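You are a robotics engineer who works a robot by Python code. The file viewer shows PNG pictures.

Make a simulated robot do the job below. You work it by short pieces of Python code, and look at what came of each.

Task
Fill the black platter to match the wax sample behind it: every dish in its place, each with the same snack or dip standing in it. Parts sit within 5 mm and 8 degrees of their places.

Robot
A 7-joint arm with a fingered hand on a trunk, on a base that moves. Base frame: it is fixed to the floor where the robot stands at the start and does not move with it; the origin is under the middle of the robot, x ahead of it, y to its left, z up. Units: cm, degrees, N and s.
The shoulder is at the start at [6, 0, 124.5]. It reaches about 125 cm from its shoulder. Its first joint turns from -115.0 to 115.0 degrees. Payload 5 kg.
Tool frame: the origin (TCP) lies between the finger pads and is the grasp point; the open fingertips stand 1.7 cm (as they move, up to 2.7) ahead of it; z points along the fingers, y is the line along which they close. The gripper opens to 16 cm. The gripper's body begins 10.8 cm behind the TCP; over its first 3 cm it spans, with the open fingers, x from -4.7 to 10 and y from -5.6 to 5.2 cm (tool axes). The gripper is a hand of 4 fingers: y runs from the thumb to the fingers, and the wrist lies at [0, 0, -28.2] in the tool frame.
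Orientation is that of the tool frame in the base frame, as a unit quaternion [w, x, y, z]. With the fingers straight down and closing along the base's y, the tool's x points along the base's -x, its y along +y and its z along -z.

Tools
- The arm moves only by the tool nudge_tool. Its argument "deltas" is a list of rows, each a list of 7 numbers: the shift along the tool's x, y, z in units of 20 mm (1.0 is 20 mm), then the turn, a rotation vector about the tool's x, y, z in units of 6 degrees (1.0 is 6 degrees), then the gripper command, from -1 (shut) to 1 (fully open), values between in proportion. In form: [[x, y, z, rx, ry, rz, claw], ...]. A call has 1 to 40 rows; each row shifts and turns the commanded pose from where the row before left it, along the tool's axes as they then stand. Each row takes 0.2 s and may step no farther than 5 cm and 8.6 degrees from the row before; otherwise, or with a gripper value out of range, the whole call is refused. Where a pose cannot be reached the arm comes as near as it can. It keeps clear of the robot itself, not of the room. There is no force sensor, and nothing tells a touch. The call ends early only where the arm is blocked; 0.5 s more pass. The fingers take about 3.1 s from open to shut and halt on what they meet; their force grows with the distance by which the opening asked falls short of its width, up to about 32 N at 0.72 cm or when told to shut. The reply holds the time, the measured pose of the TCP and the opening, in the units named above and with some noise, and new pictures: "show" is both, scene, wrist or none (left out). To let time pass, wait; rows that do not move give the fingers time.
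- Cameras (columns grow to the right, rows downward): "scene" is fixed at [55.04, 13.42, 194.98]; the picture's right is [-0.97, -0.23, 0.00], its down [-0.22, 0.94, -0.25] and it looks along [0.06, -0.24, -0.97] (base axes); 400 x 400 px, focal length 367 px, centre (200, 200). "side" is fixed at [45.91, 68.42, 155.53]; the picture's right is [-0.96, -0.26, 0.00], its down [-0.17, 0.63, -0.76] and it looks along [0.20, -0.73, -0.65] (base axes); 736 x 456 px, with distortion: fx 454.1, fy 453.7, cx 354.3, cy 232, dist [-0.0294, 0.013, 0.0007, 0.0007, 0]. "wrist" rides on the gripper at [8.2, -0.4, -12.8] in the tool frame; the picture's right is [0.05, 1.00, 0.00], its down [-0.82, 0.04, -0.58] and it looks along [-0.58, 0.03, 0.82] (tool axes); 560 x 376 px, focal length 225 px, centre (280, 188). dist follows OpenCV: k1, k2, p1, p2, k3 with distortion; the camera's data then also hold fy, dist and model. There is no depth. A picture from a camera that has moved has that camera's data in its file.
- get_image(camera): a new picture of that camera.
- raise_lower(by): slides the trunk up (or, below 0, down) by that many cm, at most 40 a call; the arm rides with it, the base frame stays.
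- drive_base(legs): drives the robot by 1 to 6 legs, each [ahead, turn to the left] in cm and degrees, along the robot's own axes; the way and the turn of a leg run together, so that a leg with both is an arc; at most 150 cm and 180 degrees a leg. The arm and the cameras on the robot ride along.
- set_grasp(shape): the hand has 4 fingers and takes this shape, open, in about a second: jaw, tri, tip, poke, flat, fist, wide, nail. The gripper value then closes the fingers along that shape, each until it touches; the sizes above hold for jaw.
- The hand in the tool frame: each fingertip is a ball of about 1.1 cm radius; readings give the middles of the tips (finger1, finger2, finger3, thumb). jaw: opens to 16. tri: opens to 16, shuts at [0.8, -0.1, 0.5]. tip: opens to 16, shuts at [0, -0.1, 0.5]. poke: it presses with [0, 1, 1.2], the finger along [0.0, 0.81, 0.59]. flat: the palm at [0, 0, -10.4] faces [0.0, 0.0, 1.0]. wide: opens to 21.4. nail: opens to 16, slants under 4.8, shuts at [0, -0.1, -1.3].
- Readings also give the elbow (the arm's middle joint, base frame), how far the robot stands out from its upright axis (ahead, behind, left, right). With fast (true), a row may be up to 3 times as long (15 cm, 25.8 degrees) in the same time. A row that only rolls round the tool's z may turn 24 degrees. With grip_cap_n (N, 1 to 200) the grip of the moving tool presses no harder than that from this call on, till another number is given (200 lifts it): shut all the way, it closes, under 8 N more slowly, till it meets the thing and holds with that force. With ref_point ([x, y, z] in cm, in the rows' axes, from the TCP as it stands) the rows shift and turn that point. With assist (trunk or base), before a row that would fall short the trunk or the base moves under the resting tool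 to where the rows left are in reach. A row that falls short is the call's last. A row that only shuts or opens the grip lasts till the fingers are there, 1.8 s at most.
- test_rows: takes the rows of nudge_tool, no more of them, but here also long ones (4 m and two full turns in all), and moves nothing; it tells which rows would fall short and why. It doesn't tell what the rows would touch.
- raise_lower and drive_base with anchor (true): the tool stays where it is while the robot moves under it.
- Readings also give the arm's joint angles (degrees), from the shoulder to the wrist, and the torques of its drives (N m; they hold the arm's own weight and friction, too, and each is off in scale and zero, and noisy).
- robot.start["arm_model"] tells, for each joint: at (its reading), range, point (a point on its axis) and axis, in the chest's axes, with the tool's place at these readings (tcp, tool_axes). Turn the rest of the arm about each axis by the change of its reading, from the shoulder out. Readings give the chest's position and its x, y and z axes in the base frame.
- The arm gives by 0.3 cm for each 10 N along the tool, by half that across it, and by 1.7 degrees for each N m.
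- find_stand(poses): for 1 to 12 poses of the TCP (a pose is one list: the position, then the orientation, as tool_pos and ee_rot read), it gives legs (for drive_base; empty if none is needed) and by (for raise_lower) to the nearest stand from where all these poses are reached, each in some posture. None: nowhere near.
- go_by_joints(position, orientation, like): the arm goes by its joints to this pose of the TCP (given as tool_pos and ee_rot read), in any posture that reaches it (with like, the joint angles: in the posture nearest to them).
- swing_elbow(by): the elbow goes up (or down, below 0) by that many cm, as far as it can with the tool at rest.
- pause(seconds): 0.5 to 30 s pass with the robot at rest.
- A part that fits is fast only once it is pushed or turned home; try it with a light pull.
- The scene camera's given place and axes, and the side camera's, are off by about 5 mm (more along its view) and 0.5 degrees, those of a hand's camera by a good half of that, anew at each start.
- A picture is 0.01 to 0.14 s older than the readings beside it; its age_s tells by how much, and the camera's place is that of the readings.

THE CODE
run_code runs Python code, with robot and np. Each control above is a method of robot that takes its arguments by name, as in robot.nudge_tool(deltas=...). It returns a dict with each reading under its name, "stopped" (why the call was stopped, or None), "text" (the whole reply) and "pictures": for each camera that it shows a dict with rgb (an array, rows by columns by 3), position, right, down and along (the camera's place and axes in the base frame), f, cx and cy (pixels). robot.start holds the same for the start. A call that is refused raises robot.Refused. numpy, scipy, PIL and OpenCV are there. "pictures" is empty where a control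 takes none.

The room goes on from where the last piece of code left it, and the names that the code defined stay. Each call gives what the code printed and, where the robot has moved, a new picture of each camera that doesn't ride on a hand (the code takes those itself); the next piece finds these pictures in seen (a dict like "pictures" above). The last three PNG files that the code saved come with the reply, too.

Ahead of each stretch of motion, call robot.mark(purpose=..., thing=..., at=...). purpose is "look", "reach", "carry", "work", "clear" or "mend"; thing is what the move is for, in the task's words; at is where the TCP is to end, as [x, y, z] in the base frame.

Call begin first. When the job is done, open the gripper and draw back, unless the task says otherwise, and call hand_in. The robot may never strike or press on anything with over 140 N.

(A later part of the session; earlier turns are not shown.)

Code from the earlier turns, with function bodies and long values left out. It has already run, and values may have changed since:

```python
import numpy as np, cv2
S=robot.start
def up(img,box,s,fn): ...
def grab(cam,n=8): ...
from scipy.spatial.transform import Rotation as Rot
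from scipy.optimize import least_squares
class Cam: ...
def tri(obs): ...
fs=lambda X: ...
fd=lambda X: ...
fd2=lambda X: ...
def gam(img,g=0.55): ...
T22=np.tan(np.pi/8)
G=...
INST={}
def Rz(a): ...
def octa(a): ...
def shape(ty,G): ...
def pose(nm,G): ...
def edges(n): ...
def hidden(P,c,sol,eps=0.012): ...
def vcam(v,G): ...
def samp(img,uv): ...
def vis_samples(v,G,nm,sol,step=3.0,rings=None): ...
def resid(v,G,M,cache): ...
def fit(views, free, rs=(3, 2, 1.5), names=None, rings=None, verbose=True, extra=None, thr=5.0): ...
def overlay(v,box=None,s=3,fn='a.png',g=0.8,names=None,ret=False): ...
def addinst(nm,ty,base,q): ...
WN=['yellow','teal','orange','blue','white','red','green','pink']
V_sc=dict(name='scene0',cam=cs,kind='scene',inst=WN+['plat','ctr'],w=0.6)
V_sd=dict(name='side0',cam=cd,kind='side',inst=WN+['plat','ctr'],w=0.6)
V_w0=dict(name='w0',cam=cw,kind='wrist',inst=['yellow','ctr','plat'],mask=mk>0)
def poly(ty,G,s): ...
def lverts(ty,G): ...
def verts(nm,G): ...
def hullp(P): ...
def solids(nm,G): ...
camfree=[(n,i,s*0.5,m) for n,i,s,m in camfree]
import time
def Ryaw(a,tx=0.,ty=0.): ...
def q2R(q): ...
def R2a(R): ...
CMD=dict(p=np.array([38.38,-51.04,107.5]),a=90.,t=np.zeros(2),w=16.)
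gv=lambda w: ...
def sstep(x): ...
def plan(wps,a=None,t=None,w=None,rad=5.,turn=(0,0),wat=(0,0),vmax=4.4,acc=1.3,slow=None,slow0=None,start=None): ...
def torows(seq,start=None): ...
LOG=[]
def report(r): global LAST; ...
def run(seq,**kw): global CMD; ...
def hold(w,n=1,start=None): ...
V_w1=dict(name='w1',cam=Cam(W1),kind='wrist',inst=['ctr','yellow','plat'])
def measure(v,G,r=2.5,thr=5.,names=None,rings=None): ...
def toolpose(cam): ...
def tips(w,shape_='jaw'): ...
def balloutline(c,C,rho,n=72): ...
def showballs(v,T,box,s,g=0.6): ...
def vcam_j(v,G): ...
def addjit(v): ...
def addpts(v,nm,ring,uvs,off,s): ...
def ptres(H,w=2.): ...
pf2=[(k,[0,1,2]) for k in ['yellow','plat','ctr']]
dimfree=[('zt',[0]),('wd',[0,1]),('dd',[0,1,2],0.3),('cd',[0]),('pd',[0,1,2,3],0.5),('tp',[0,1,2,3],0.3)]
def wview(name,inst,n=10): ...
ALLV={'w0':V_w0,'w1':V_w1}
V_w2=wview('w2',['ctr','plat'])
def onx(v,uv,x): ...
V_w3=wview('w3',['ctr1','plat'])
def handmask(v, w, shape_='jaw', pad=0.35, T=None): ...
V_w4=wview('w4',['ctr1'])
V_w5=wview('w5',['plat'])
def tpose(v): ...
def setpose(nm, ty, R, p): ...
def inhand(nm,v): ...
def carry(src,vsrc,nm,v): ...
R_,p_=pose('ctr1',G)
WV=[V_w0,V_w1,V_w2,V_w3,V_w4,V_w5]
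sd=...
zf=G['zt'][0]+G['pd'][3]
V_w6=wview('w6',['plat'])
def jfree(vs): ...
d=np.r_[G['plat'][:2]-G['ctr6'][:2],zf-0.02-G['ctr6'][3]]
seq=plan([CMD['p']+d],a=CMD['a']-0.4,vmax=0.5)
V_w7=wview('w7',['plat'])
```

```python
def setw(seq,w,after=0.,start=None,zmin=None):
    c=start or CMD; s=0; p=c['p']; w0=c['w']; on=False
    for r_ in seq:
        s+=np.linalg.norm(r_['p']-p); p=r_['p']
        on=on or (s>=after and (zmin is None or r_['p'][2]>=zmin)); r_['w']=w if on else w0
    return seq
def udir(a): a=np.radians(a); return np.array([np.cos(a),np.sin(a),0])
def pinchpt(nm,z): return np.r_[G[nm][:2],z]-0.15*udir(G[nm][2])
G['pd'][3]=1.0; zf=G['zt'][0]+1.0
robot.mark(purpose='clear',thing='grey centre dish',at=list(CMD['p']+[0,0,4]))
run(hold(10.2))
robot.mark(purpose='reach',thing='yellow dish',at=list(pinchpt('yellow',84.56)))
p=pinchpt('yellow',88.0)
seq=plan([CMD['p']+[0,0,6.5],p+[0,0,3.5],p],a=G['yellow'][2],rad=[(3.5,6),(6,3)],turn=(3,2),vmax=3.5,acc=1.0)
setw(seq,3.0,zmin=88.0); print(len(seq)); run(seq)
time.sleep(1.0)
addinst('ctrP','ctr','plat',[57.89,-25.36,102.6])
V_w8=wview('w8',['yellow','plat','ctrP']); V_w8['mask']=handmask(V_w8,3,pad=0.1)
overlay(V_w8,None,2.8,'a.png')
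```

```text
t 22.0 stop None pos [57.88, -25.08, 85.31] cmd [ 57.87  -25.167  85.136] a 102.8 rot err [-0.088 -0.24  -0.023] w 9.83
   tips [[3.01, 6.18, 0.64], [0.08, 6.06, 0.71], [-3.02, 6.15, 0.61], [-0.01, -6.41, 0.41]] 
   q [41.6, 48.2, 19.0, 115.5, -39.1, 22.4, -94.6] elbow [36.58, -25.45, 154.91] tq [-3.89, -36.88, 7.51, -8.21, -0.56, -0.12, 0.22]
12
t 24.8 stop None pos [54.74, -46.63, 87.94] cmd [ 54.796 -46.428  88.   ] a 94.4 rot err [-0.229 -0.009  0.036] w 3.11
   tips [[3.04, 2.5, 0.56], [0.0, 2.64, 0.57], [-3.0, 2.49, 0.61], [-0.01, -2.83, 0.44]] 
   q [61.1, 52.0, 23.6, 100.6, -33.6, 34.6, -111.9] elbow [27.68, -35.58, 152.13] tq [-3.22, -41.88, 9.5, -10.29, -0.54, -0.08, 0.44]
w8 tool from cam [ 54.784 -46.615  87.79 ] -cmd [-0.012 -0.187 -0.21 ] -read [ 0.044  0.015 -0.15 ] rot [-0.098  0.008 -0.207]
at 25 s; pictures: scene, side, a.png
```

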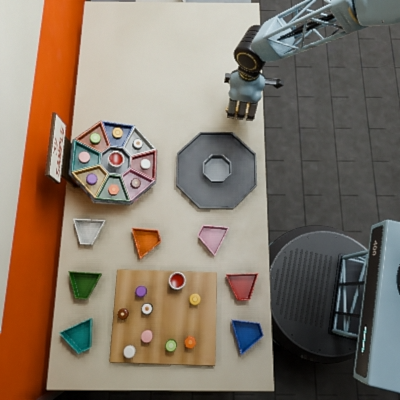

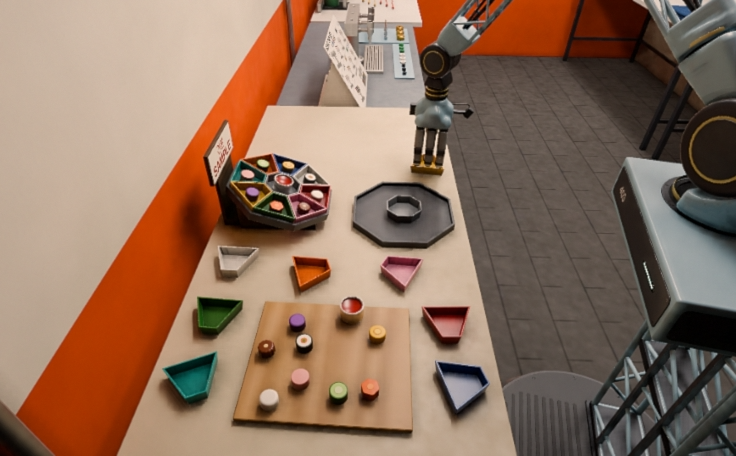

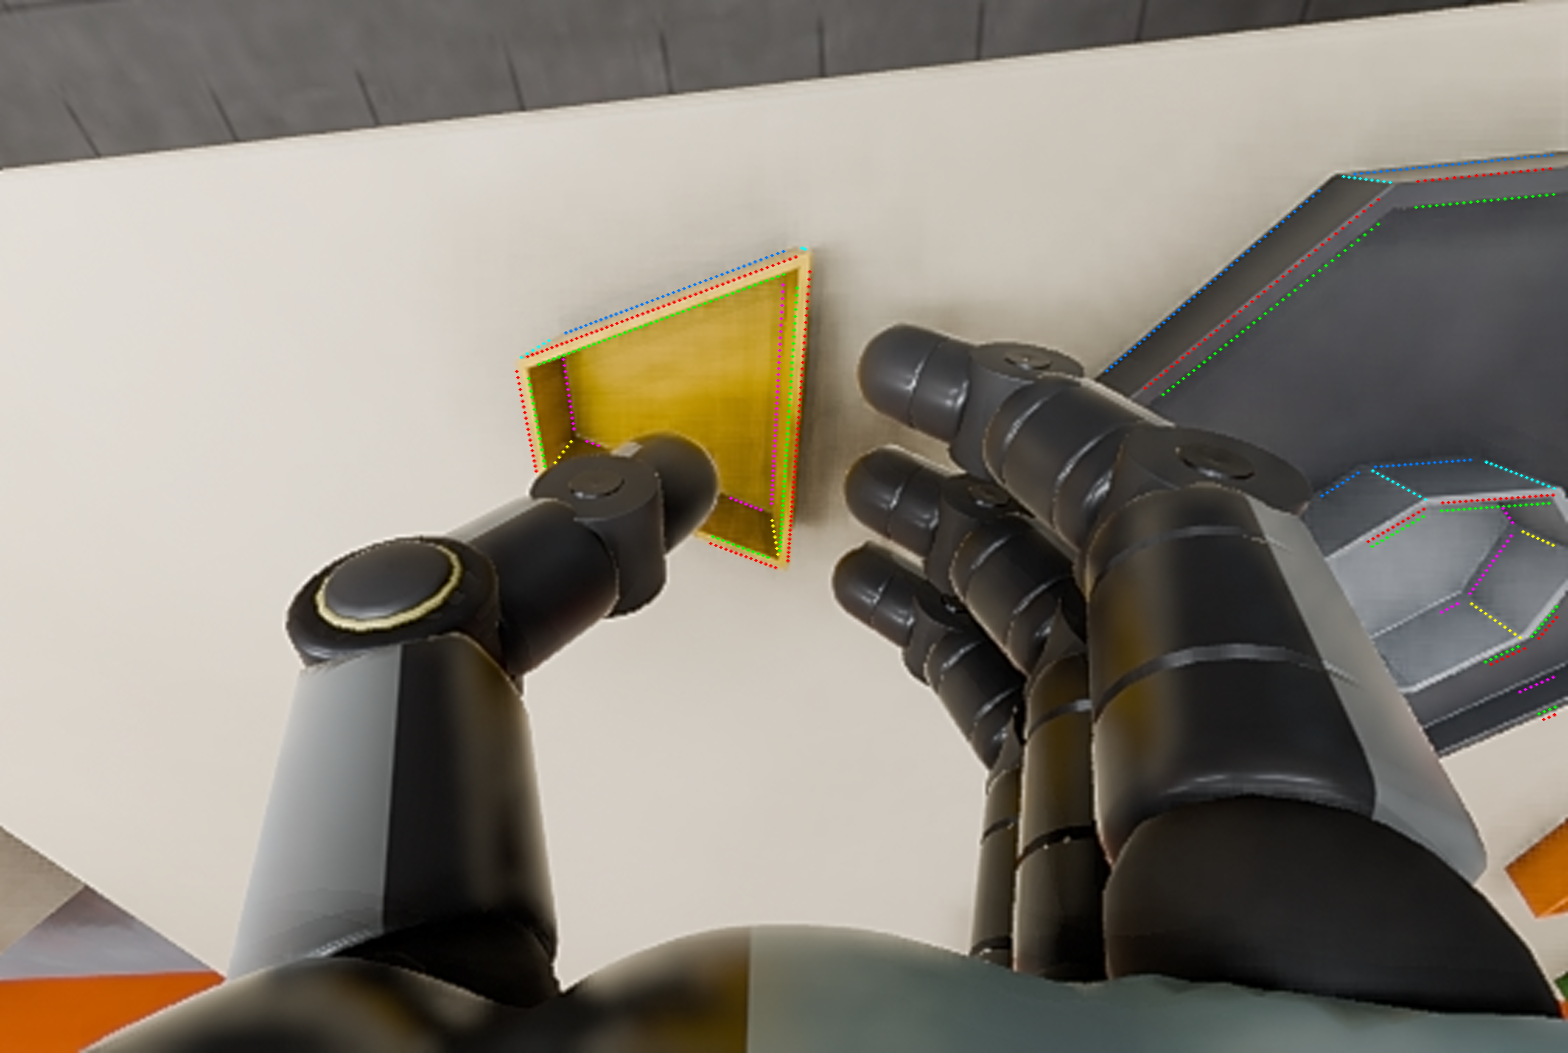

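```python
def blend(v):
    if v.get('blended') or 'read' not in v: return
    Rt,pt=toolpose(v['cam']); v['cam'].p=v['cam'].p+0.5*(np.array(v['read']['tool_pos'])-pt); v['blended']=True
def wview(name,inst,w=None,n=10,pad=0.1):
    W=grab('wrist',n); v=dict(name=name,cam=Cam(W),kind='wrist',inst=list(inst),cmd=dict(CMD),read={k:x for k,x in LAST.items() if k not in('pictures','text')}); addjit(v); ALLV[name]=v
    blend(v)
    if w is not None: v['mask']=handmask(v,w,pad=pad)
    return v
V_w0['read']={'tool_pos':S['tool_pos']}; V_w1['read']=LOG[0]
for v in ALLV.values(): blend(v); G[v['jit']][:]=0
def jfree(vs): return sum([[(v['jit'],[0,1,2],0.05,0),(v['jit'],[3,4,5],0.08,0)] for v in vs if 'jit' in v],[])
t=time.time()
WV=[V_w0,V_w1,V_w2,V_w3,V_w4,V_w5,V_w6,V_w8]
sd=fit(WV,camfree[4:]+jfree(WV)+pf2+[(k,[0,1,2]) for k in('ctr1','pink','ctrP')]+[(k,range(6)) for k in('ctr4','ctr5','ctr6')]+dimfree+[('wd',[2])],rs=(2.5,1.5,1.2))
for k in ['wrist','zt','wd','dd','cd','pd','tp','plat','ctrP','pink','yellow']+[v['jit'] for v in WV]: print(k,G[k])
print(sd[('zt',0)],time.time()-t)
overlay(V_w8,(170,40,560,290),4,'a.png')
```

```text
w0 295 med|e| 0.10; w1 446 med|e| 0.13; w2 218 med|e| 0.18; w3 313 med|e| 0.13; w4 316 med|e| 0.14; w5 892 med|e| 0.13; w6 845 med|e| 0.13; w8 521 med|e| 0.12; 
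wrist [ 0.083 -0.003 -0.005 -0.051 -0.002  0.055]
zt [82.02]
wd [4.952 7.6   0.413]
dd [0.28  2.507 0.458]
cd [4.416]
pd [12.795  0.562  1.962  0.904]
tp [0.271 0.314 0.05  0.07 ]
plat [ 58.024 -25.208  12.62    0.      0.      0.   ]
ctrP [ 57.903 -24.955 102.836   0.      0.      0.   ]
pink [ 51.372  -2.841 165.68    0.      0.      0.   ]
yellow [ 54.771 -46.136  94.443   0.      0.      0.   ]
j_w0 [ 0.017 -0.005 -0.003 -0.014 -0.036  0.001]
j_w1 [-0.017 -0.008  0.004 -0.007  0.022  0.016]
j_w2 [ 0.021 -0.022  0.025 -0.015 -0.002 -0.024]
j_w3 [-0.01   0.027  0.004  0.021  0.011  0.007]
j_w4 [-0.  0.  0.  0.  0.  0.]
j_w5 [ 0.028  0.012  0.01   0.018 -0.024  0.035]
j_w6 [-0.048 -0.025 -0.025 -0.04   0.055  0.014]
j_w8 [ 0.02   0.02  -0.016  0.023 -0.026 -0.034]
0.15917877734445918 36.62861633300781
at 25 s; pictures: a.png
```

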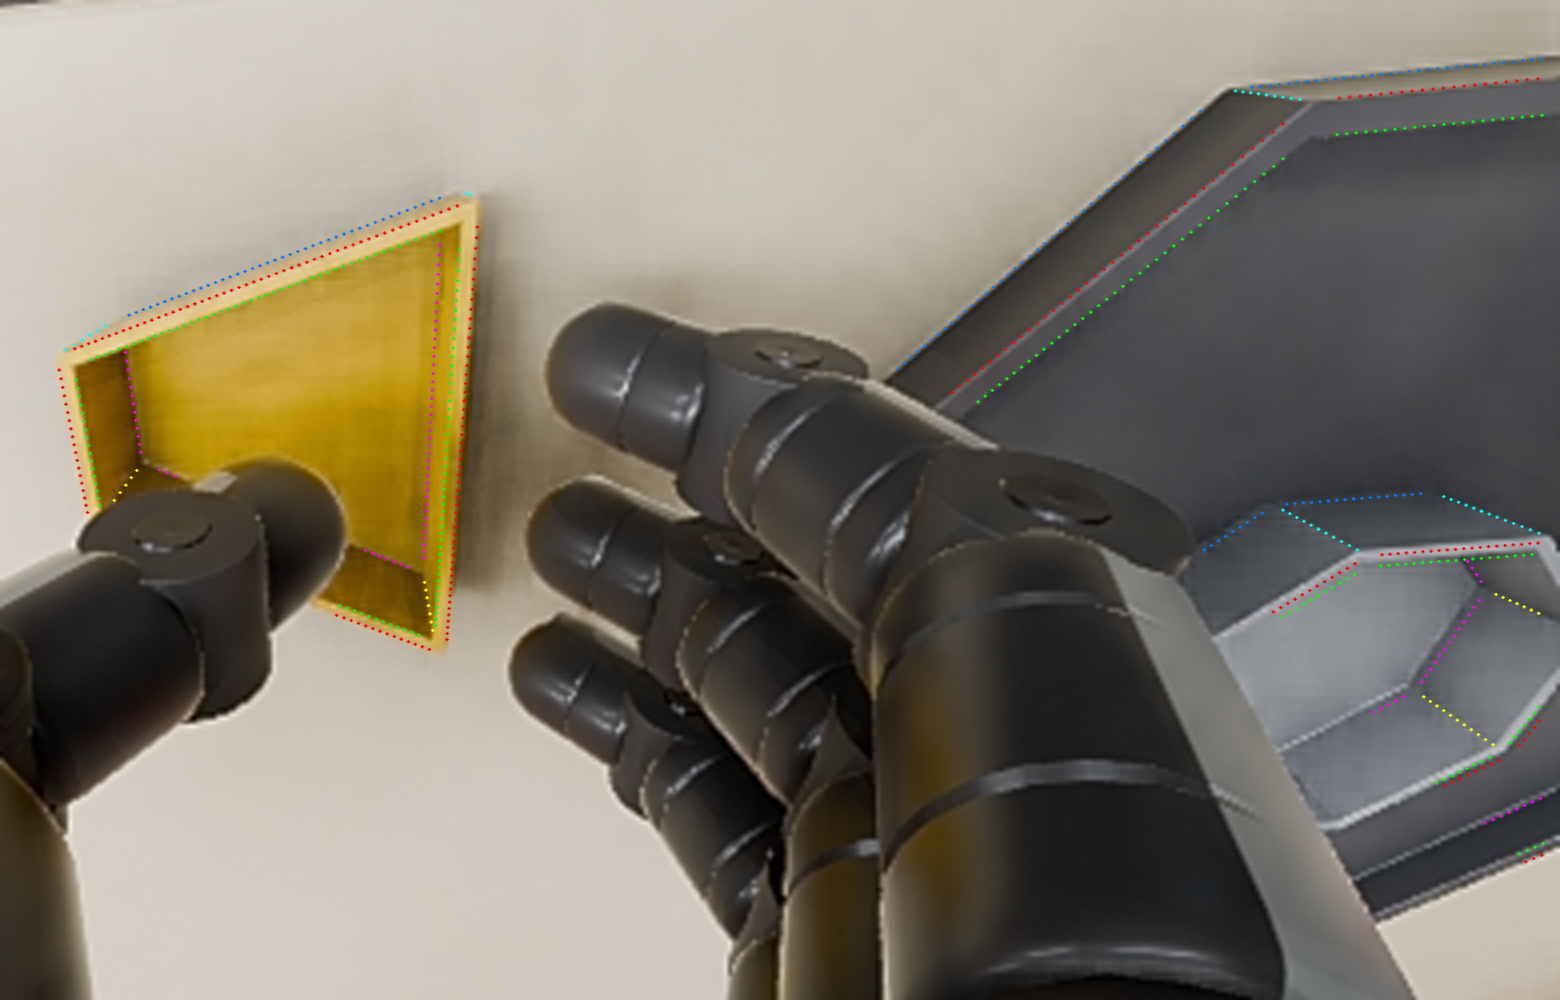

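```python
BALL=[]
def addballs(v,T,which=(0,1,2,3)):
    c=vcam(v,G); Rt,pt=tpose(v); img=c.img
    for k in which:
        C=np.array(T[k]); rho=1.3 if k==3 else 1.1; U=balloutline(c,pt+Rt@C,rho,72); u0=c.proj(pt+Rt@C)
        n=U-u0; n/=np.linalg.norm(n,axis=1,keepdims=True); an=np.degrees(np.arctan2(-n[:,1],n[:,0]))%360
        sel=((an>95)&(an<205)) if k<3 else ((an<85)|(an>345))
        o=np.arange(-4,4.01,0.25); pr=samp(img,U[sel][:,None]+n[sel][:,None]*o[None,:,None]).mean(2)
        g=pr[:,4:]-pr[:,:-4]; j=g.argmax(1); ok=g.max(1)>25
        q=(U[sel]+n[sel]*o[2:-2][j][:,None])[ok]
        BALL.append((v,k,C,q))
addballs(V_w1,V_w1['read']['fingertips']); addballs(V_w8,V_w8['read']['fingertips']); addballs(V_w3,[t_[0] for t_ in tips(10.6)])
G['rho']=np.array([1.08,1.28])
def ballres(H,w=4.):
    out=[]
    for v,k,C,q in BALL:
        c=vcam(v,H); Rt,pt=toolpose(vcam_j(v,H)); d=c.ray(q); X=pt+Rt@C-c.p
        e=np.linalg.norm(X-(d@X)[:,None]*d,axis=1)-H['rho'][int(k==3)]
        out.append(e/0.04/np.sqrt(len(e))*1.7)
    return np.concatenate(out)
print([len(b[3]) for b in BALL])
def f_(x):
    H=dict(G); H['wrist']=x[:6]; H['rho']=x[6:]; return np.r_[ballres(H),x[:3]/0.2,x[3:6]/0.2,(x[6:]-[1.08,1.28])/0.04]
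s_=least_squares(f_,np.r_[G['wrist'],G['rho']]); print(s_.x,np.sqrt(np.diag(np.linalg.inv(s_.jac.T@s_.jac))))
t=time.time()
sd=fit(WV,camfree[4:]+jfree(WV)+pf2+[(k,[0,1,2]) for k in('ctr1','pink','ctrP')]+[(k,range(6)) for k in('ctr4','ctr5','ctr6')]+dimfree+[('rho',[0],0.04,1.08),('rho',[1],0.04,1.28)],rs=(1.5,1.2),extra=ballres)
G['wd'][2]=T22
for k in ['wrist','rho','zt','wd','dd','cd','pd','tp','plat','ctrP','pink','yellow']: print(k,G[k])
oth=[k for k in WN if k not in('yellow','pink')]
fit([V_sc,V_sd],[(n,i,s*2,m) for n,i,s,m in camfree[:4]]+[(k,[0,1,2]) for k in oth],rs=(2.5,1.5,1.2,1.2))
for k in ['scene','side']+oth: print(k,G[k])
print(time.time()-t)
overlay(V_sc,(50,70,280,370),4,'b.png'); overlay(V_sd,(150,130,510,430),4,'c.png')
```

```text
[22, 23, 23, 20, 22, 22, 23, 19, 22, 23, 23, 20]
[ 0.082 -0.001 -0.061 -0.077  0.033  0.107  1.034  1.257] [0.055 0.055 0.051 0.18  0.169 0.123 0.024 0.026]
w0 297 med|e| 0.10; w1 446 med|e| 0.12; w2 219 med|e| 0.18; w3 313 med|e| 0.12; w4 318 med|e| 0.14; w5 889 med|e| 0.12; w6 846 med|e| 0.13; w8 523 med|e| 0.12; 
wrist [ 0.075 -0.008 -0.055 -0.058  0.     0.081]
rho [1.032 1.262]
zt [82.062]
wd [4.95  7.599 0.414]
dd [0.28  2.506 0.455]
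cd [4.415]
pd [12.788  0.561  1.962  0.903]
tp [0.271 0.314 0.05  0.07 ]
plat [ 57.984 -25.226  12.642   0.      0.      0.   ]
ctrP [ 57.861 -24.984 102.856   0.      0.      0.   ]
pink [ 51.327  -2.874 165.705   0.      0.      0.   ]
yellow [ 54.741 -46.147  94.456   0.      0.      0.   ]
scene0 712 med|e| 0.04; side0 909 med|e| 0.04; 
scene [ 0.146 -0.08   0.095  0.021 -0.207  0.054]
side [ 0.053 -0.149  0.055 -0.191 -0.137 -0.053]
teal [ 87.171  29.967 -52.537   0.      0.      0.   ]
orange [76.675  3.473 30.679  0.     0.     0.   ]
blue [41.734 22.739 28.752  0.     0.     0.   ]
white [ 92.362  -0.24  -79.279   0.      0.      0.   ]
red [ 43.583   5.057 -75.547   0.      0.      0.   ]
green [ 88.998  15.204 -80.112   0.      0.      0.   ]
49.77385210990906
at 25 s; pictures: b.png, c.png
```

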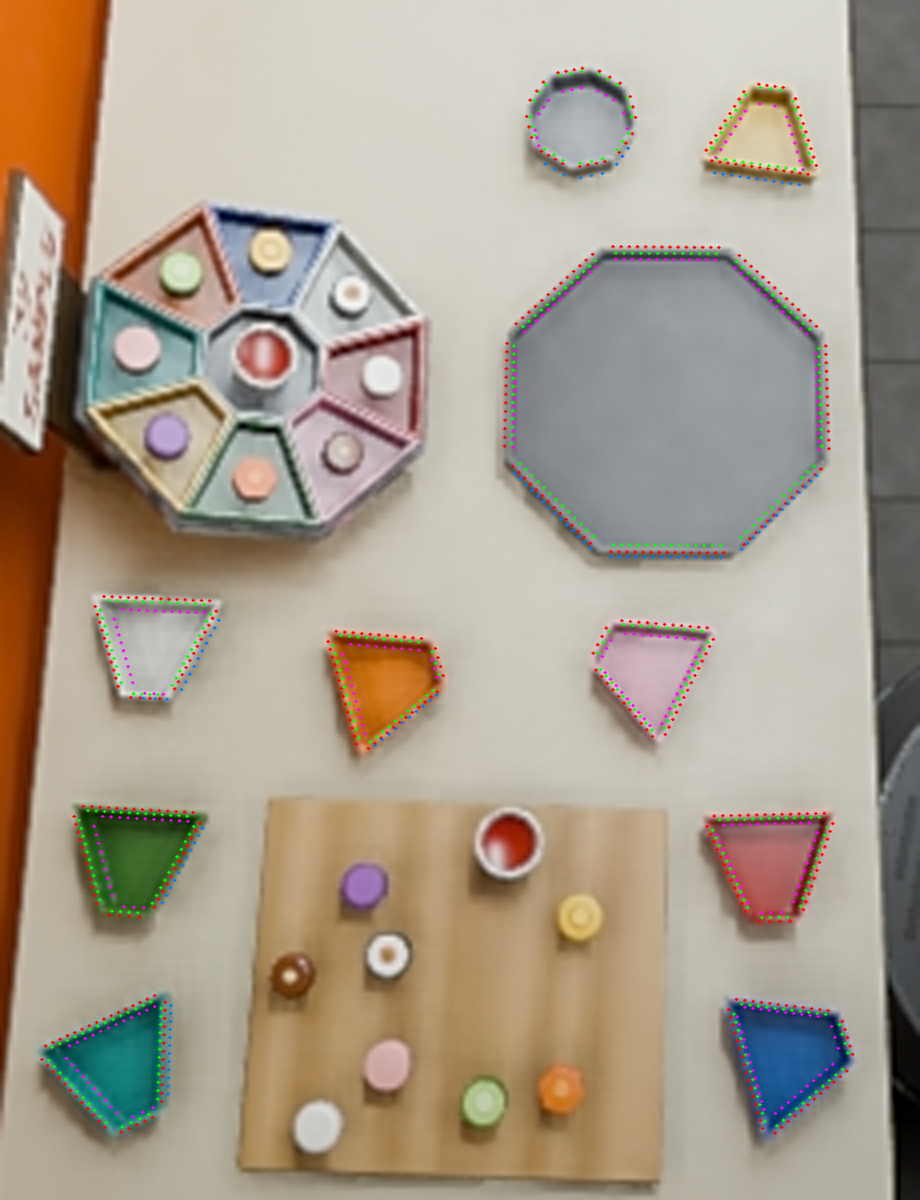

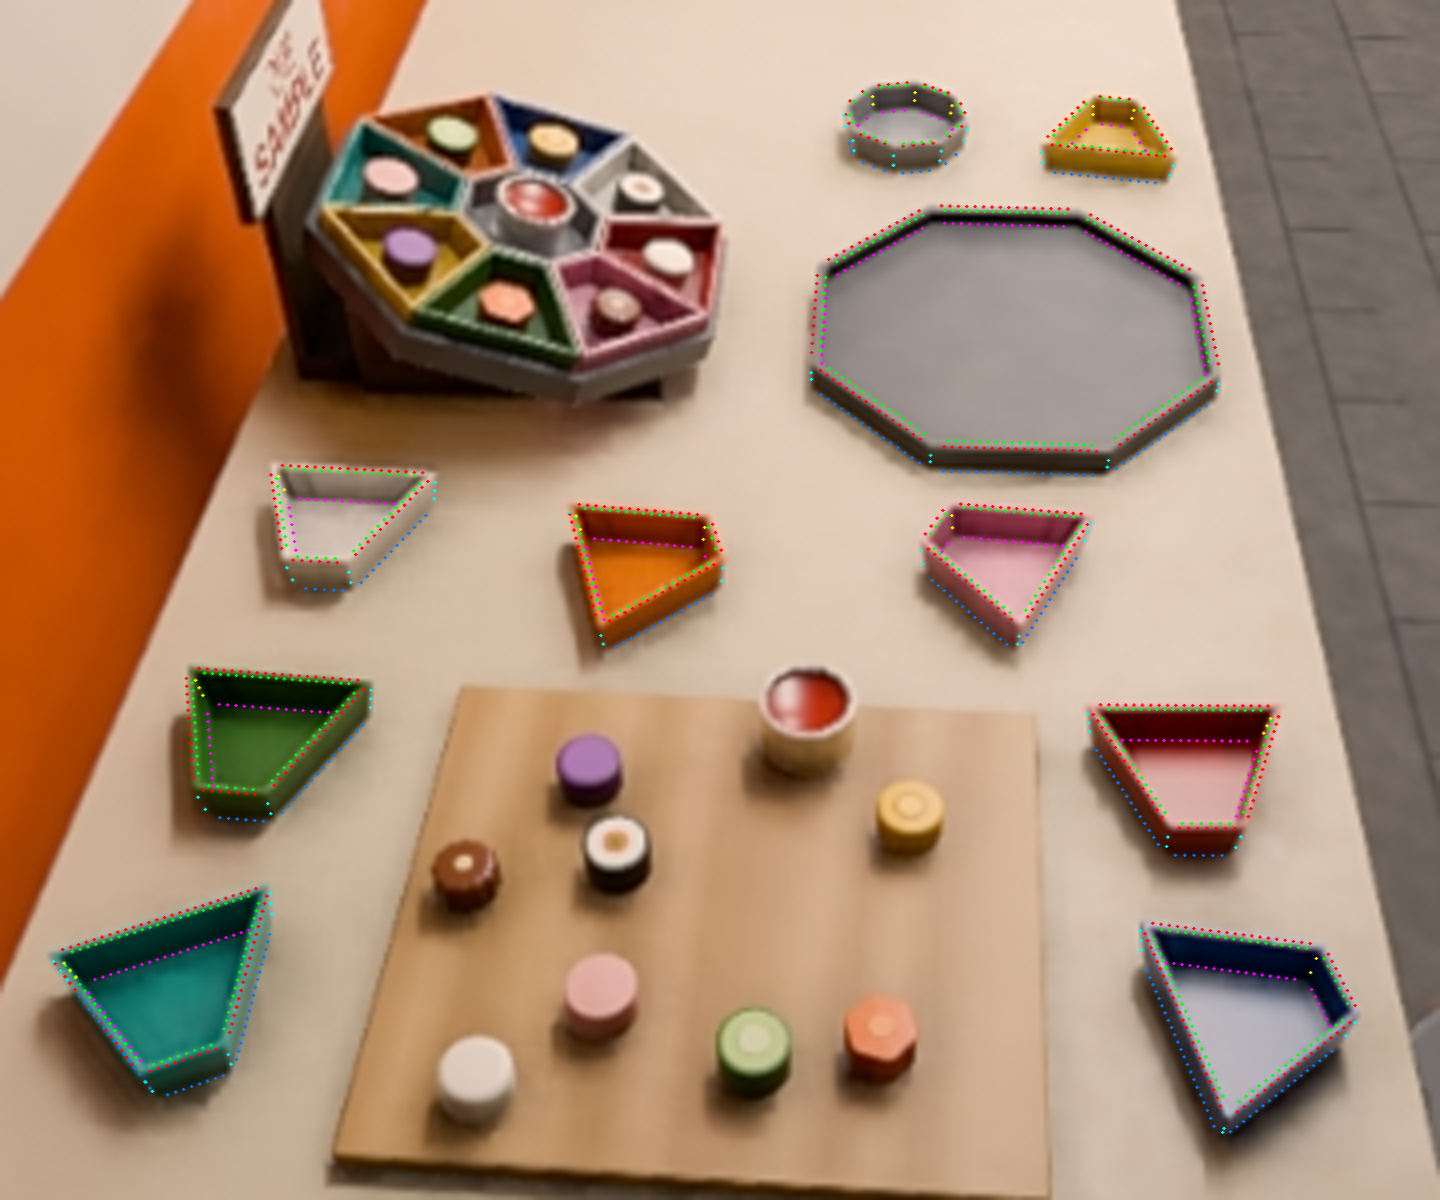

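```python
def actual(v): Rt,pt=tpose(v); return pt,R2a(Rt)
def wrap(a): return (a+180)%360-180
def pinch(nm,v,dz=0.0,cap=10):
    pt,a=actual(v); tgt=pinchpt(nm,G['zt'][0]+G['dd'][1]+dz); print('actual',pt,a,'target',tgt,G[nm][2])
    seq=plan([CMD['p']+tgt-pt],a=CMD['a']+wrap(G[nm][2]-a),vmax=1.3,slow=(0.8,0.6))
    seq+=hold(0,1,seq[-1]); return run(seq,grip_cap_n=cap)
pinch('yellow',V_w8)
time.sleep(0.5)
V_y1=wview('y1',['yellow','plat','ctrP'],0.3)
overlay(V_y1,(130,40,450,280),4,'a.png')
```

```text
actual [ 54.775 -46.59   87.894] 94.58307622669213 target [ 54.752 -46.297  84.568] 94.45623840350981
t 28.0 stop None pos [54.64, -46.21, 84.65] cmd [ 54.773 -46.135  84.674] a 94.3 rot err [-0.115 -0.004 -0.091] w 0.1
   tips [[2.99, 0.78, 0.65], [-0.03, 0.83, 0.58], [-2.99, 0.77, 0.63], [-0.04, -1.41, 0.31]] 
   q [59.7, 54.6, 21.9, 100.4, -34.8, 32.0, -110.5] elbow [29.16, -36.24, 150.18] tq [-1.33, -40.52, 9.89, -10.32, -0.54, -0.12, 0.28]
at 28 s; pictures: scene, side, a.png
```

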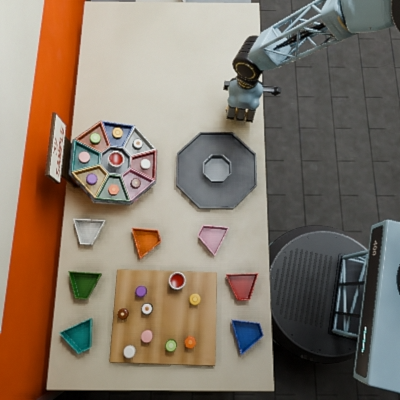

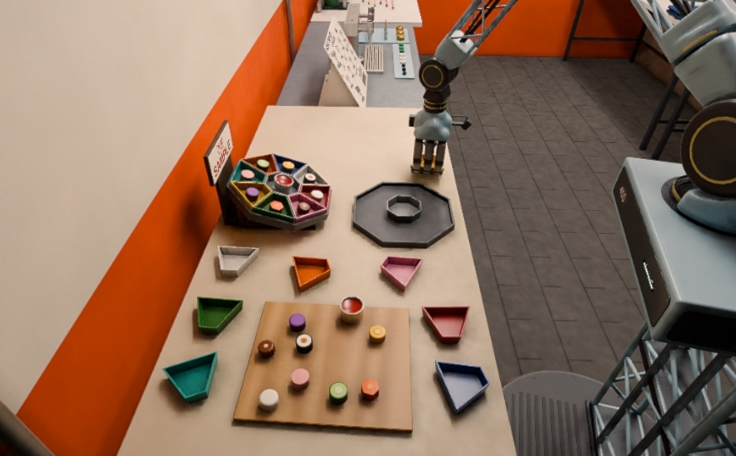

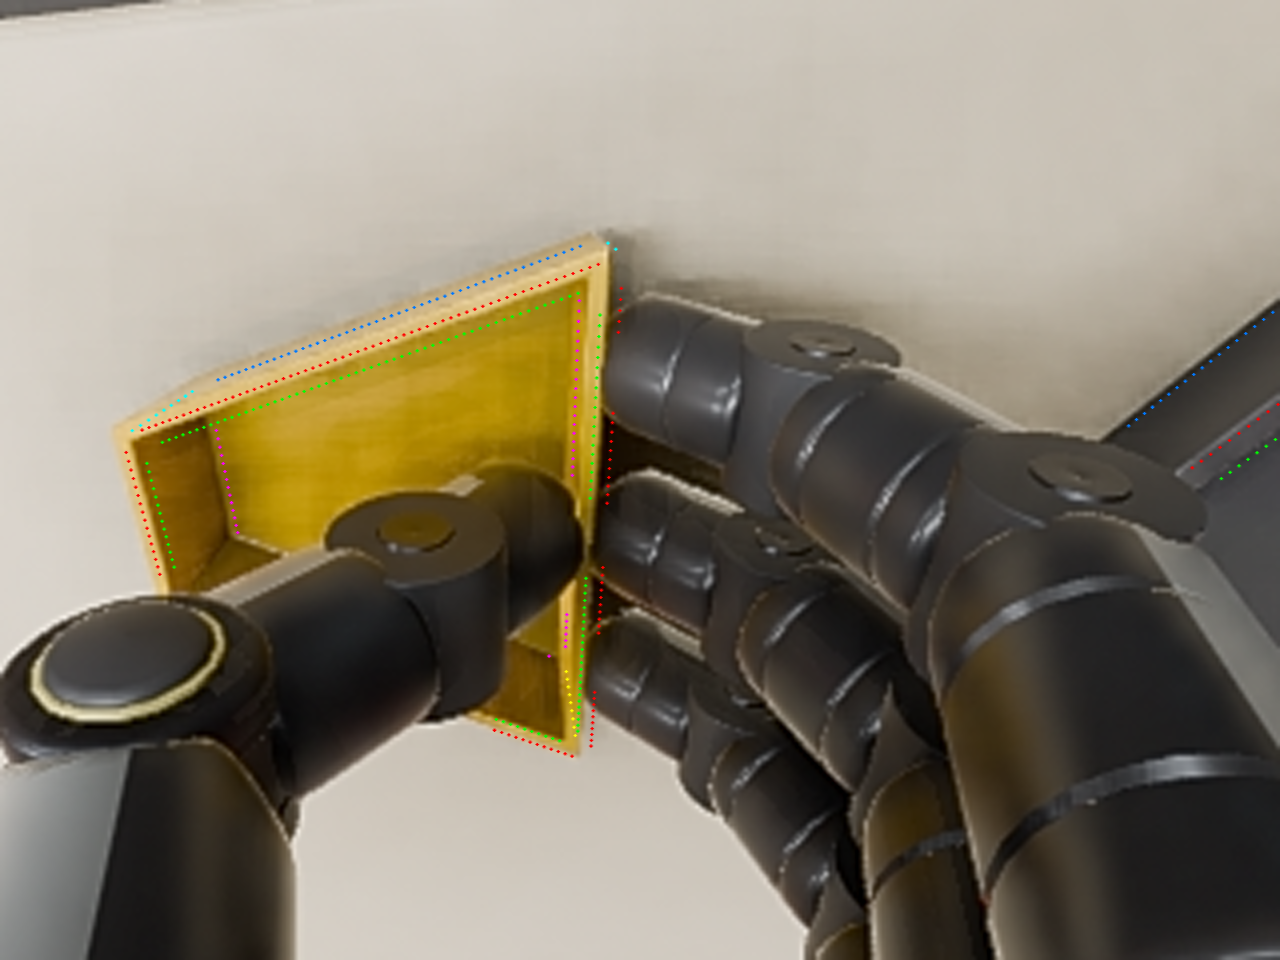

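```python
def tilt_info(nm,v):
    Rh,ph=inhand(nm,v); R,p=pose(nm,G); top=ph+Rh@np.array([0,0,G['dd'][1]])
    print(nm,G[nm],'wall top in hand',top,'yaw in hand %.2f'%wrap(G[nm][2]-actual(v)[1]))
def held_init(src,nm,v,dy=-0.2):
    R,p=pose(src,G); setpose(nm,'wedge',R,p+dy*udir(G[src][2]))
held_init('yellow','yel1',V_y1); V_y1['inst']=['yel1','plat','ctrP']
fit([V_y1],[('yel1',range(6))]+jfree([V_y1]),rs=(4,3,2,1.5)); tilt_info('yel1',V_y1); print(G['j_y1'])
robot.mark(purpose='carry',thing='yellow dish',at=list(np.r_[G['plat'][:2],85.6]+12*udir(G['plat'][2]+45)))
run(plan([CMD['p']+[0,0,3.0]],vmax=1.0))
time.sleep(1.0)
V_y2=wview('y2',['plat','ctrP'],0.3); carry('yel1',V_y1,'yel2',V_y2); V_y2['inst']=['yel2','plat','ctrP']
a=overlay(V_y2,(130,40,450,280),4,'a.png')
fit([V_y2],[('yel2',range(6))]+jfree([V_y2]),rs=(5,3,2,1.5)); tilt_info('yel2',V_y2)
overlay(V_y2,(130,40,450,280),4,'b.png')
```

```text
y1 459 med|e| 0.16; 
yel1 [ 54.712 -46.252  94.433  82.159   0.017  -0.989] wall top in hand [ 0.036 -0.089 -0.01 ] yaw in hand -0.11
[ 0.037  0.089 -0.005  0.069 -0.03  -0.057]
t 29.3 stop None pos [54.66, -46.26, 87.61] cmd [ 54.773 -46.135  87.674] a 94.3 rot err [-0.115 -0.004 -0.091] w 0.03
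   tips [[2.99, 0.78, 0.65], [-0.03, 0.83, 0.58], [-2.99, 0.77, 0.63], [-0.04, -1.41, 0.31]] 
   q [60.8, 52.1, 23.3, 101.1, -33.7, 34.0, -111.5] elbow [27.85, -35.47, 151.97] tq [-1.91, -42.53, 10.45, -10.81, -0.59, -0.19, 0.17]
y2 560 med|e| 0.16; 
yel2 [ 54.662 -46.264  94.477  85.051  -0.133  -1.953] wall top in hand [ 0.042 -0.105  0.001] yaw in hand -0.07
at 29 s; pictures: scene, side, a.png, b.png
```

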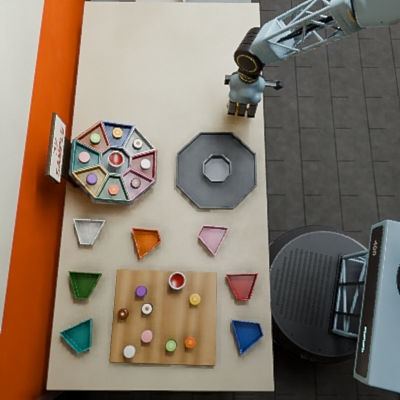

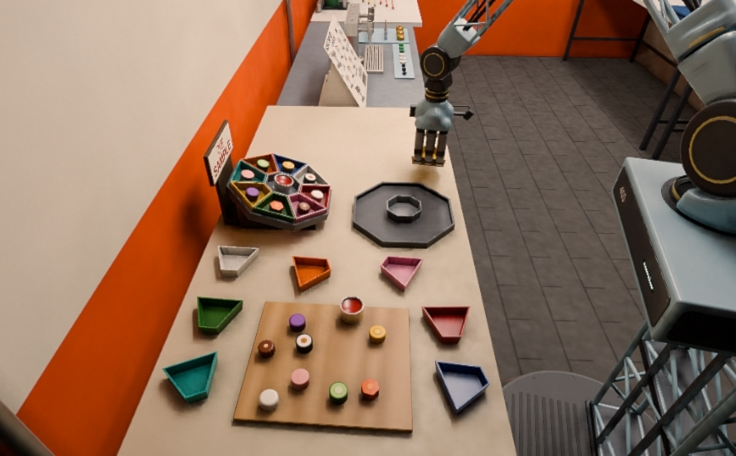

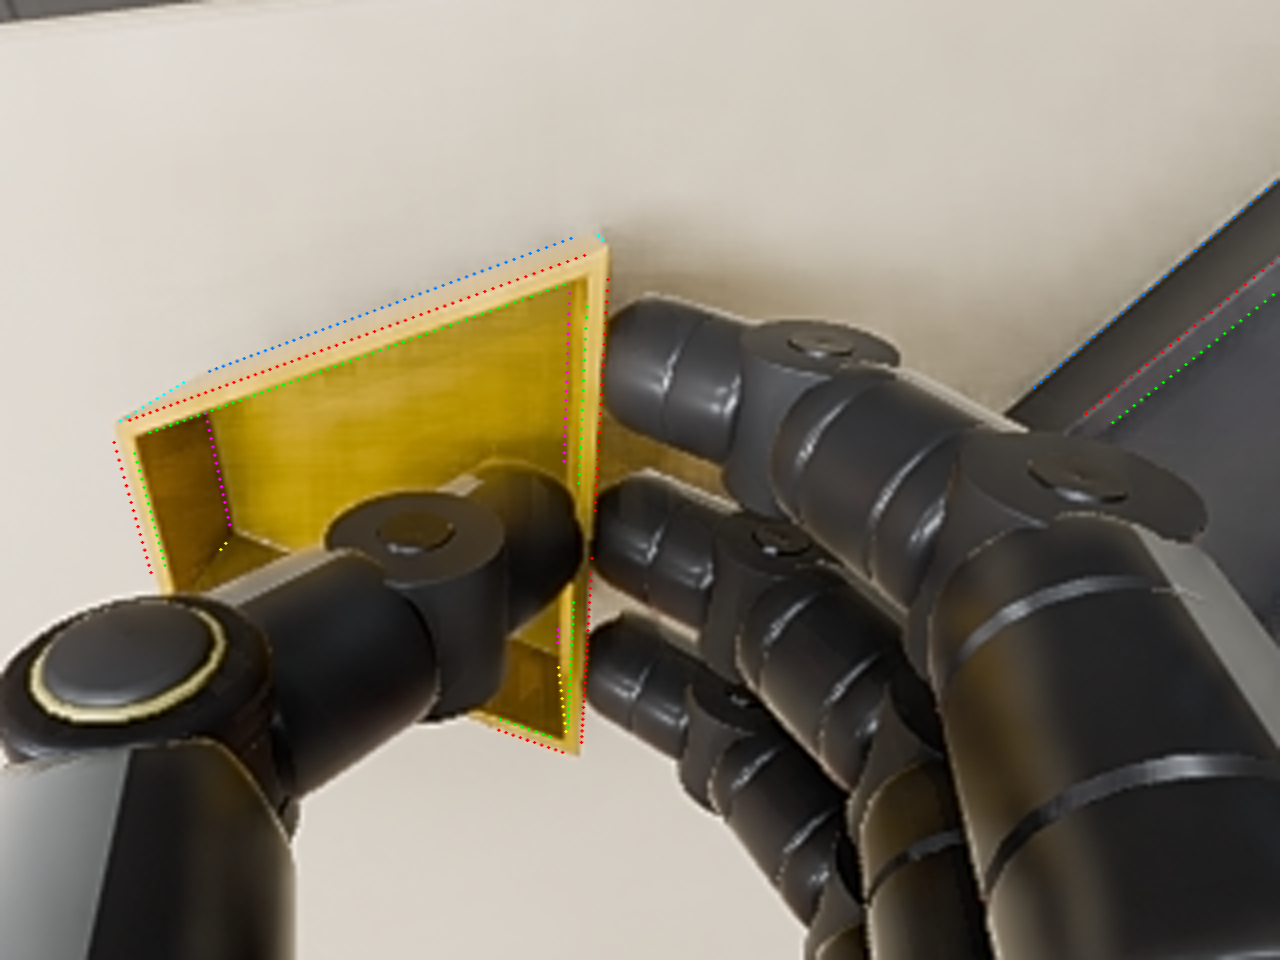

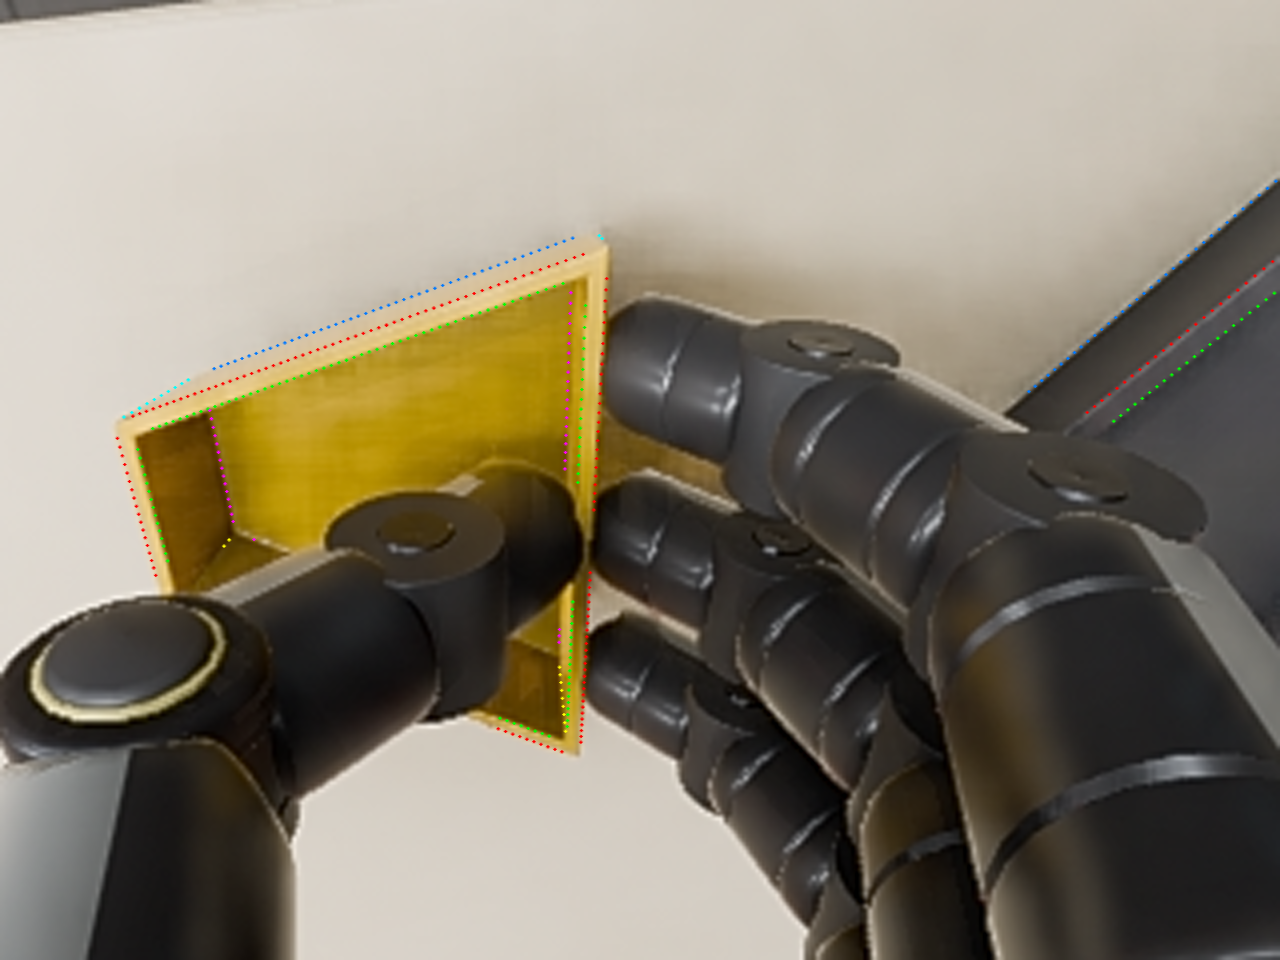

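```python
SLOT={'teal':0,'yellow':1,'green':2,'pink':3,'red':4,'white':5,'blue':6,'orange':7}
AP=12.18
def slot(nm,ap=None):
    a=G['plat'][2]+45*SLOT[nm]; return np.r_[G['plat'][:2],0]+(ap or AP)*udir(a),a
ZF=83.02
def near(a,ref): return ref+wrap(a-ref)
def carry_wedge(nm,aend,top=92.5,out=0.7,test=False):
    o,a=slot(nm,AP+out); p=o+0.0*udir(a); p[2]=87.25; a=near(a,aend)
    c=CMD['p']
    seq=plan([[c[0],c[1],top],[p[0],p[1],top],p],a=a,rad=[(max(top-c[2]-3,2),7),(7,3.0)],turn=(min(4,top-c[2]-1),3.5),vmax=4.0,acc=1.0,slow=(2.5,1.2),slow0=(0.8,0.9) if c[2]<85 else None)
    print(len(seq),robot.test_rows(deltas=torows(seq)[:40])['text'].split('\n')[0])
    if test: return seq
    o,_=slot(nm); robot.mark(purpose='carry',thing=nm+' dish',at=[o[0],o[1],85.75])
    return run(seq)
carry_wedge('yellow',57)
V_y3=wview('y3',['plat','ctrP'],0.3); carry('yel2',V_y2,'yel3',V_y3); V_y3['inst']=['yel3','plat','ctrP']
fit([V_y3],[('yel3',range(6)),('ctrP',[0,1,2])]+jfree([V_y3]),rs=(5,3,2,1.5)); tilt_info('yel3',V_y3); print(G['j_y3'],G['ctrP'],G['plat'],slot('yellow'))
overlay(V_y3,None,2.8,'b.png')
```

```text
15 every row is in reach
t 32.9 stop None pos [64.86, -14.48, 87.17] cmd [ 64.877 -14.346  87.25 ] a 57.6 rot err [ 0.   0.  -0.2] w 0.03
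   tips [[2.99, 0.78, 0.65], [-0.03, 0.83, 0.58], [-2.99, 0.77, 0.63], [-0.04, -1.41, 0.31]] 
   q [23.0, 46.6, 11.5, 111.4, -21.0, 24.1, -53.5] elbow [42.19, -14.49, 155.66] tq [-2.88, -38.16, 4.87, -10.09, -0.68, -0.06, 0.06]
y3 801 med|e| 0.18; 
yel3 [ 64.831 -14.554  57.795  84.616   0.005  -1.986] wall top in hand [ 0.025 -0.114 -0.003] yaw in hand -0.07
[-0.057  0.036  0.048  0.011  0.009  0.008] [ 57.829 -25.173 102.697   0.      0.      0.   ] [ 57.984 -25.226  12.642   0.      0.      0.   ] (array([ 64.502, -14.938,   0.   ]), np.float64(57.641500794632314))
at 33 s; pictures: scene, side, b.png
```

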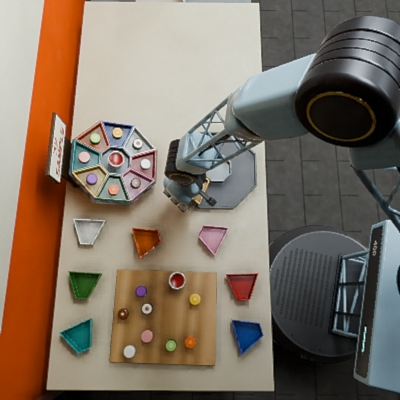

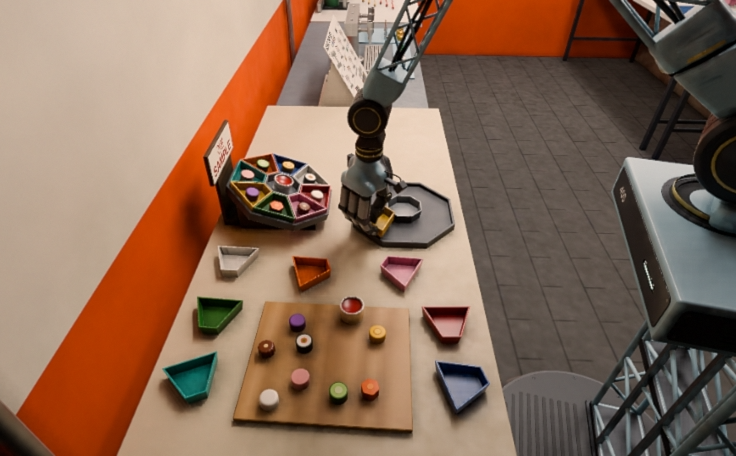

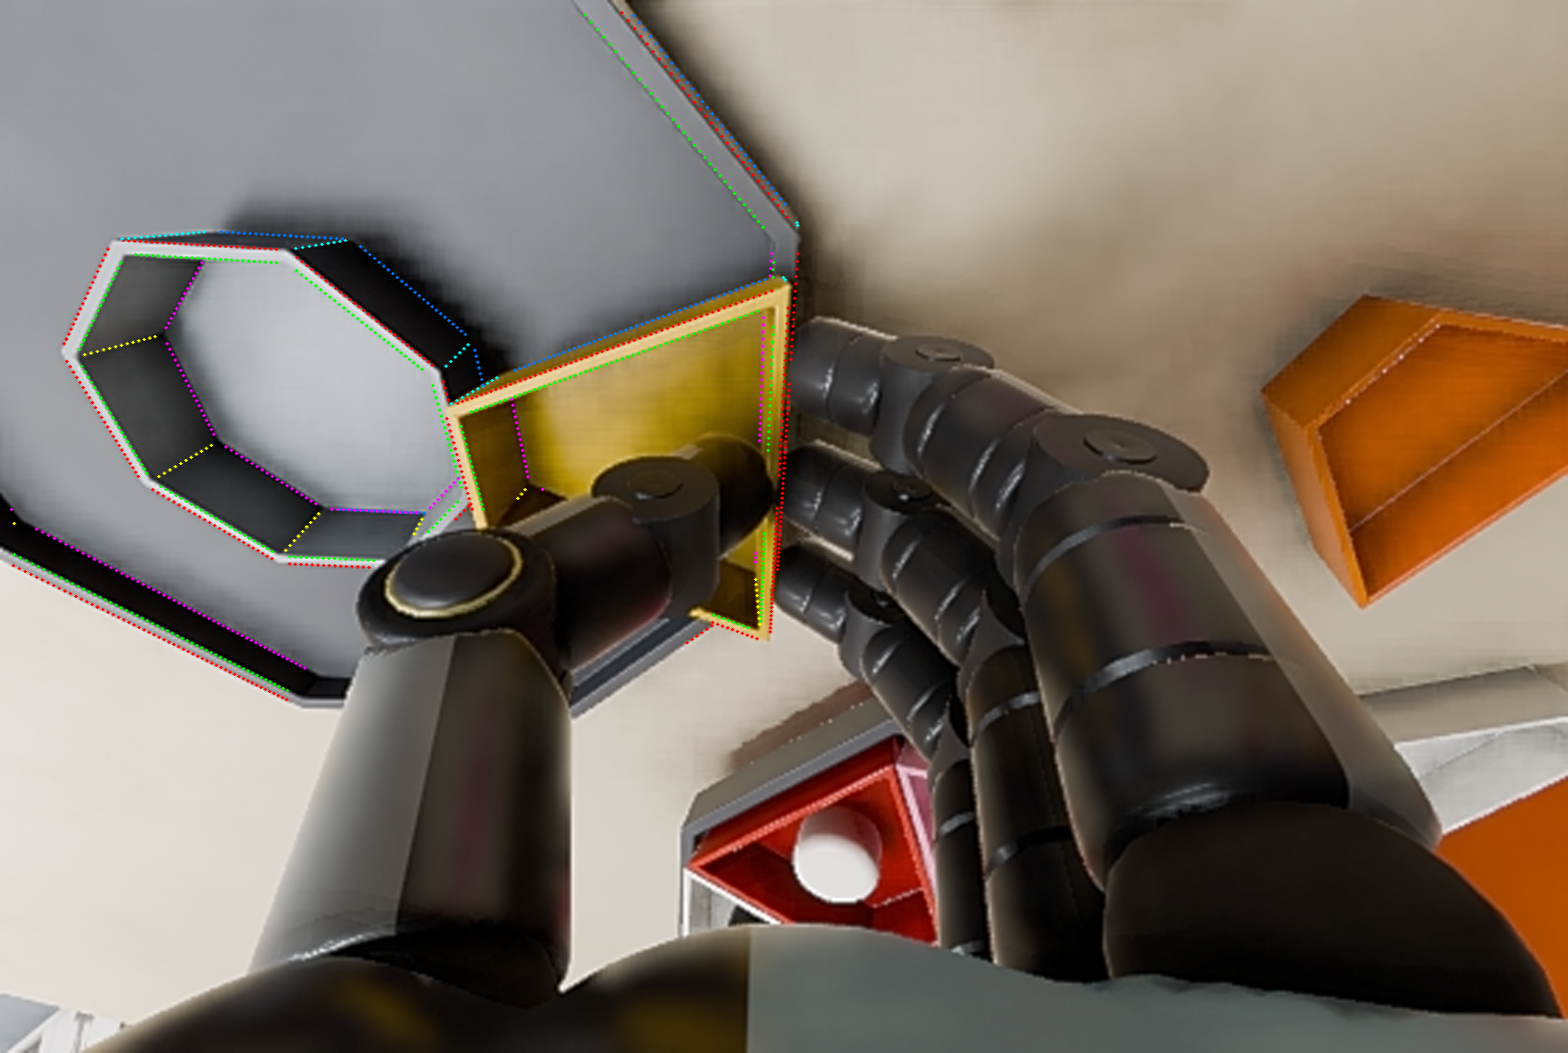

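```python
t=time.time()
GV=[V_w1,V_w2,V_w5,V_w6,V_w8,V_y2,V_y3]
sd=fit(GV,camfree[4:]+jfree(GV)+pf2+[(k,[0,1,2]) for k in('ctr1','pink','ctrP')]+[(k,range(6)) for k in('ctr5','ctr6','yel2','yel3')]+dimfree+[('rho',[0],0.04,1.08),('rho',[1],0.04,1.28)],rs=(1.5,1.2),extra=ballres)
for k in ['wrist','rho','zt','wd','dd','cd','pd','tp','plat','ctrP','yel3','j_y3','j_w8']: print(k,G[k])
print(time.time()-t)
def rel(inst,nm):
    o,a=slot(nm); d=np.r_[G[inst][:2]-o[:2],0]; u=udir(a); w=udir(a+90)
    print('%s vs slot: radial %+.2f tangential %+.2f yaw %+.2f'%(inst,d@u,d@w,wrap(G[inst][2]-a)),'z/tilt',G[inst][3:])
rel('yel3','yellow')
```

```text
w1 445 med|e| 0.15; w2 221 med|e| 0.20; w5 880 med|e| 0.14; w6 848 med|e| 0.15; w8 554 med|e| 0.12; y2 587 med|e| 0.14; y3 797 med|e| 0.11; 
wrist [ 0.081 -0.004 -0.047 -0.065  0.013  0.097]
rho [1.031 1.263]
zt [82.06]
wd [4.959 7.615 0.414]
dd [0.274 2.504 0.408]
cd [4.414]
pd [12.812  0.563  1.925  0.833]
tp [0.277 0.3   0.021 0.056]
plat [ 57.996 -25.187  12.656   0.      0.      0.   ]
ctrP [ 57.814 -25.166 102.719   0.      0.      0.   ]
yel3 [ 64.838 -14.501  57.778  84.565   0.125  -1.934]
j_y3 [-0.012  0.002  0.037 -0.004 -0.018 -0.002]
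j_w8 [ 0.016  0.026 -0.035  0.018 -0.021 -0.019]
49.743629455566406
yel3 vs slot: radial +0.51 tangential -0.06 yaw +0.12 z/tilt [84.565  0.125 -1.934]
at 33 s; pictures: none, as the robot has not moved
```

```python
def lowz(inst):
    V=verts(inst,G); return V[8:12,2].min()
def seat(inst,nm,ap=None,dt=0.,zout=0.27,comp=(0,0)):
    o,a=slot(nm,ap); o=o+dt*udir(a+90); zf=G['zt'][0]+G['pd'][3]
    d=np.r_[o[:2]-G[inst][:2]+np.array(comp),0]; dz=zf+zout-G[inst][3]; zr=G['zt'][0]+G['pd'][2]
    h1=min(0,zr+0.15-G[inst][3])
    wp=[CMD['p']+d+[0,0,h1],CMD['p']+d+[0,0,dz]] if h1<-0.1 else [CMD['p']+d+[0,0,dz]]
    return run(plan(wp,a=CMD['a']+wrap(a-G[inst][2]),rad=0.3,vmax=0.45,turn=(0,abs(dz-h1)*0.7 if h1<-0.1 else 0)))
def look_held(name,prev,vprev,inst,others,freeo=(),rs=(4,3,2,1.5)):
    v=wview(name,[],0.3); carry(prev,vprev,inst,v); v['inst']=[inst]+list(others)
    fit([v],[(inst,range(6))]+jfree([v]),rs=rs)
    if freeo: fit([v],[(inst,range(6))]+jfree([v])+[(k,[0,1],0.1) for k in freeo]+[(k,[2],1.0) for k in freeo],rs=(2.5,1.5))
    tilt_info(inst,v); return v
seat('yel3','yellow')
V_y4=look_held('y4','yel3',V_y3,'yel4',['plat','ctrP']); rel('yel4','yellow'); print(lowz('yel4'),G['j_y4'])
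overlay(V_y4,None,2.8,'b.png')
```

```text
t 34.1 stop None pos [64.54, -14.79, 85.88] cmd [ 64.551 -14.742  85.847] a 57.5 rot err [0.142 0.078 0.041] w 0.03
   tips [[2.99, 0.78, 0.65], [-0.03, 0.83, 0.58], [-2.99, 0.77, 0.63], [-0.04, -1.41, 0.31]] 
   q [22.9, 47.8, 10.9, 111.3, -21.3, 22.9, -53.4] elbow [43.16, -14.61, 155.04] tq [-1.02, -38.83, 4.07, -9.58, -0.63, -0.22, 0.27]
y4 839 med|e| 0.13; 
yel4 [ 64.597 -14.824  57.594  83.25    0.076  -2.064] wall top in hand [ 0.002 -0.112  0.025] yaw in hand -0.03
yel4 vs slot: radial +0.11 tangential -0.03 yaw -0.06 z/tilt [83.25   0.076 -2.064]
82.98392579944691 [ 0.011 -0.016  0.047 -0.008 -0.053 -0.042]
at 34 s; pictures: scene, side, b.png
```

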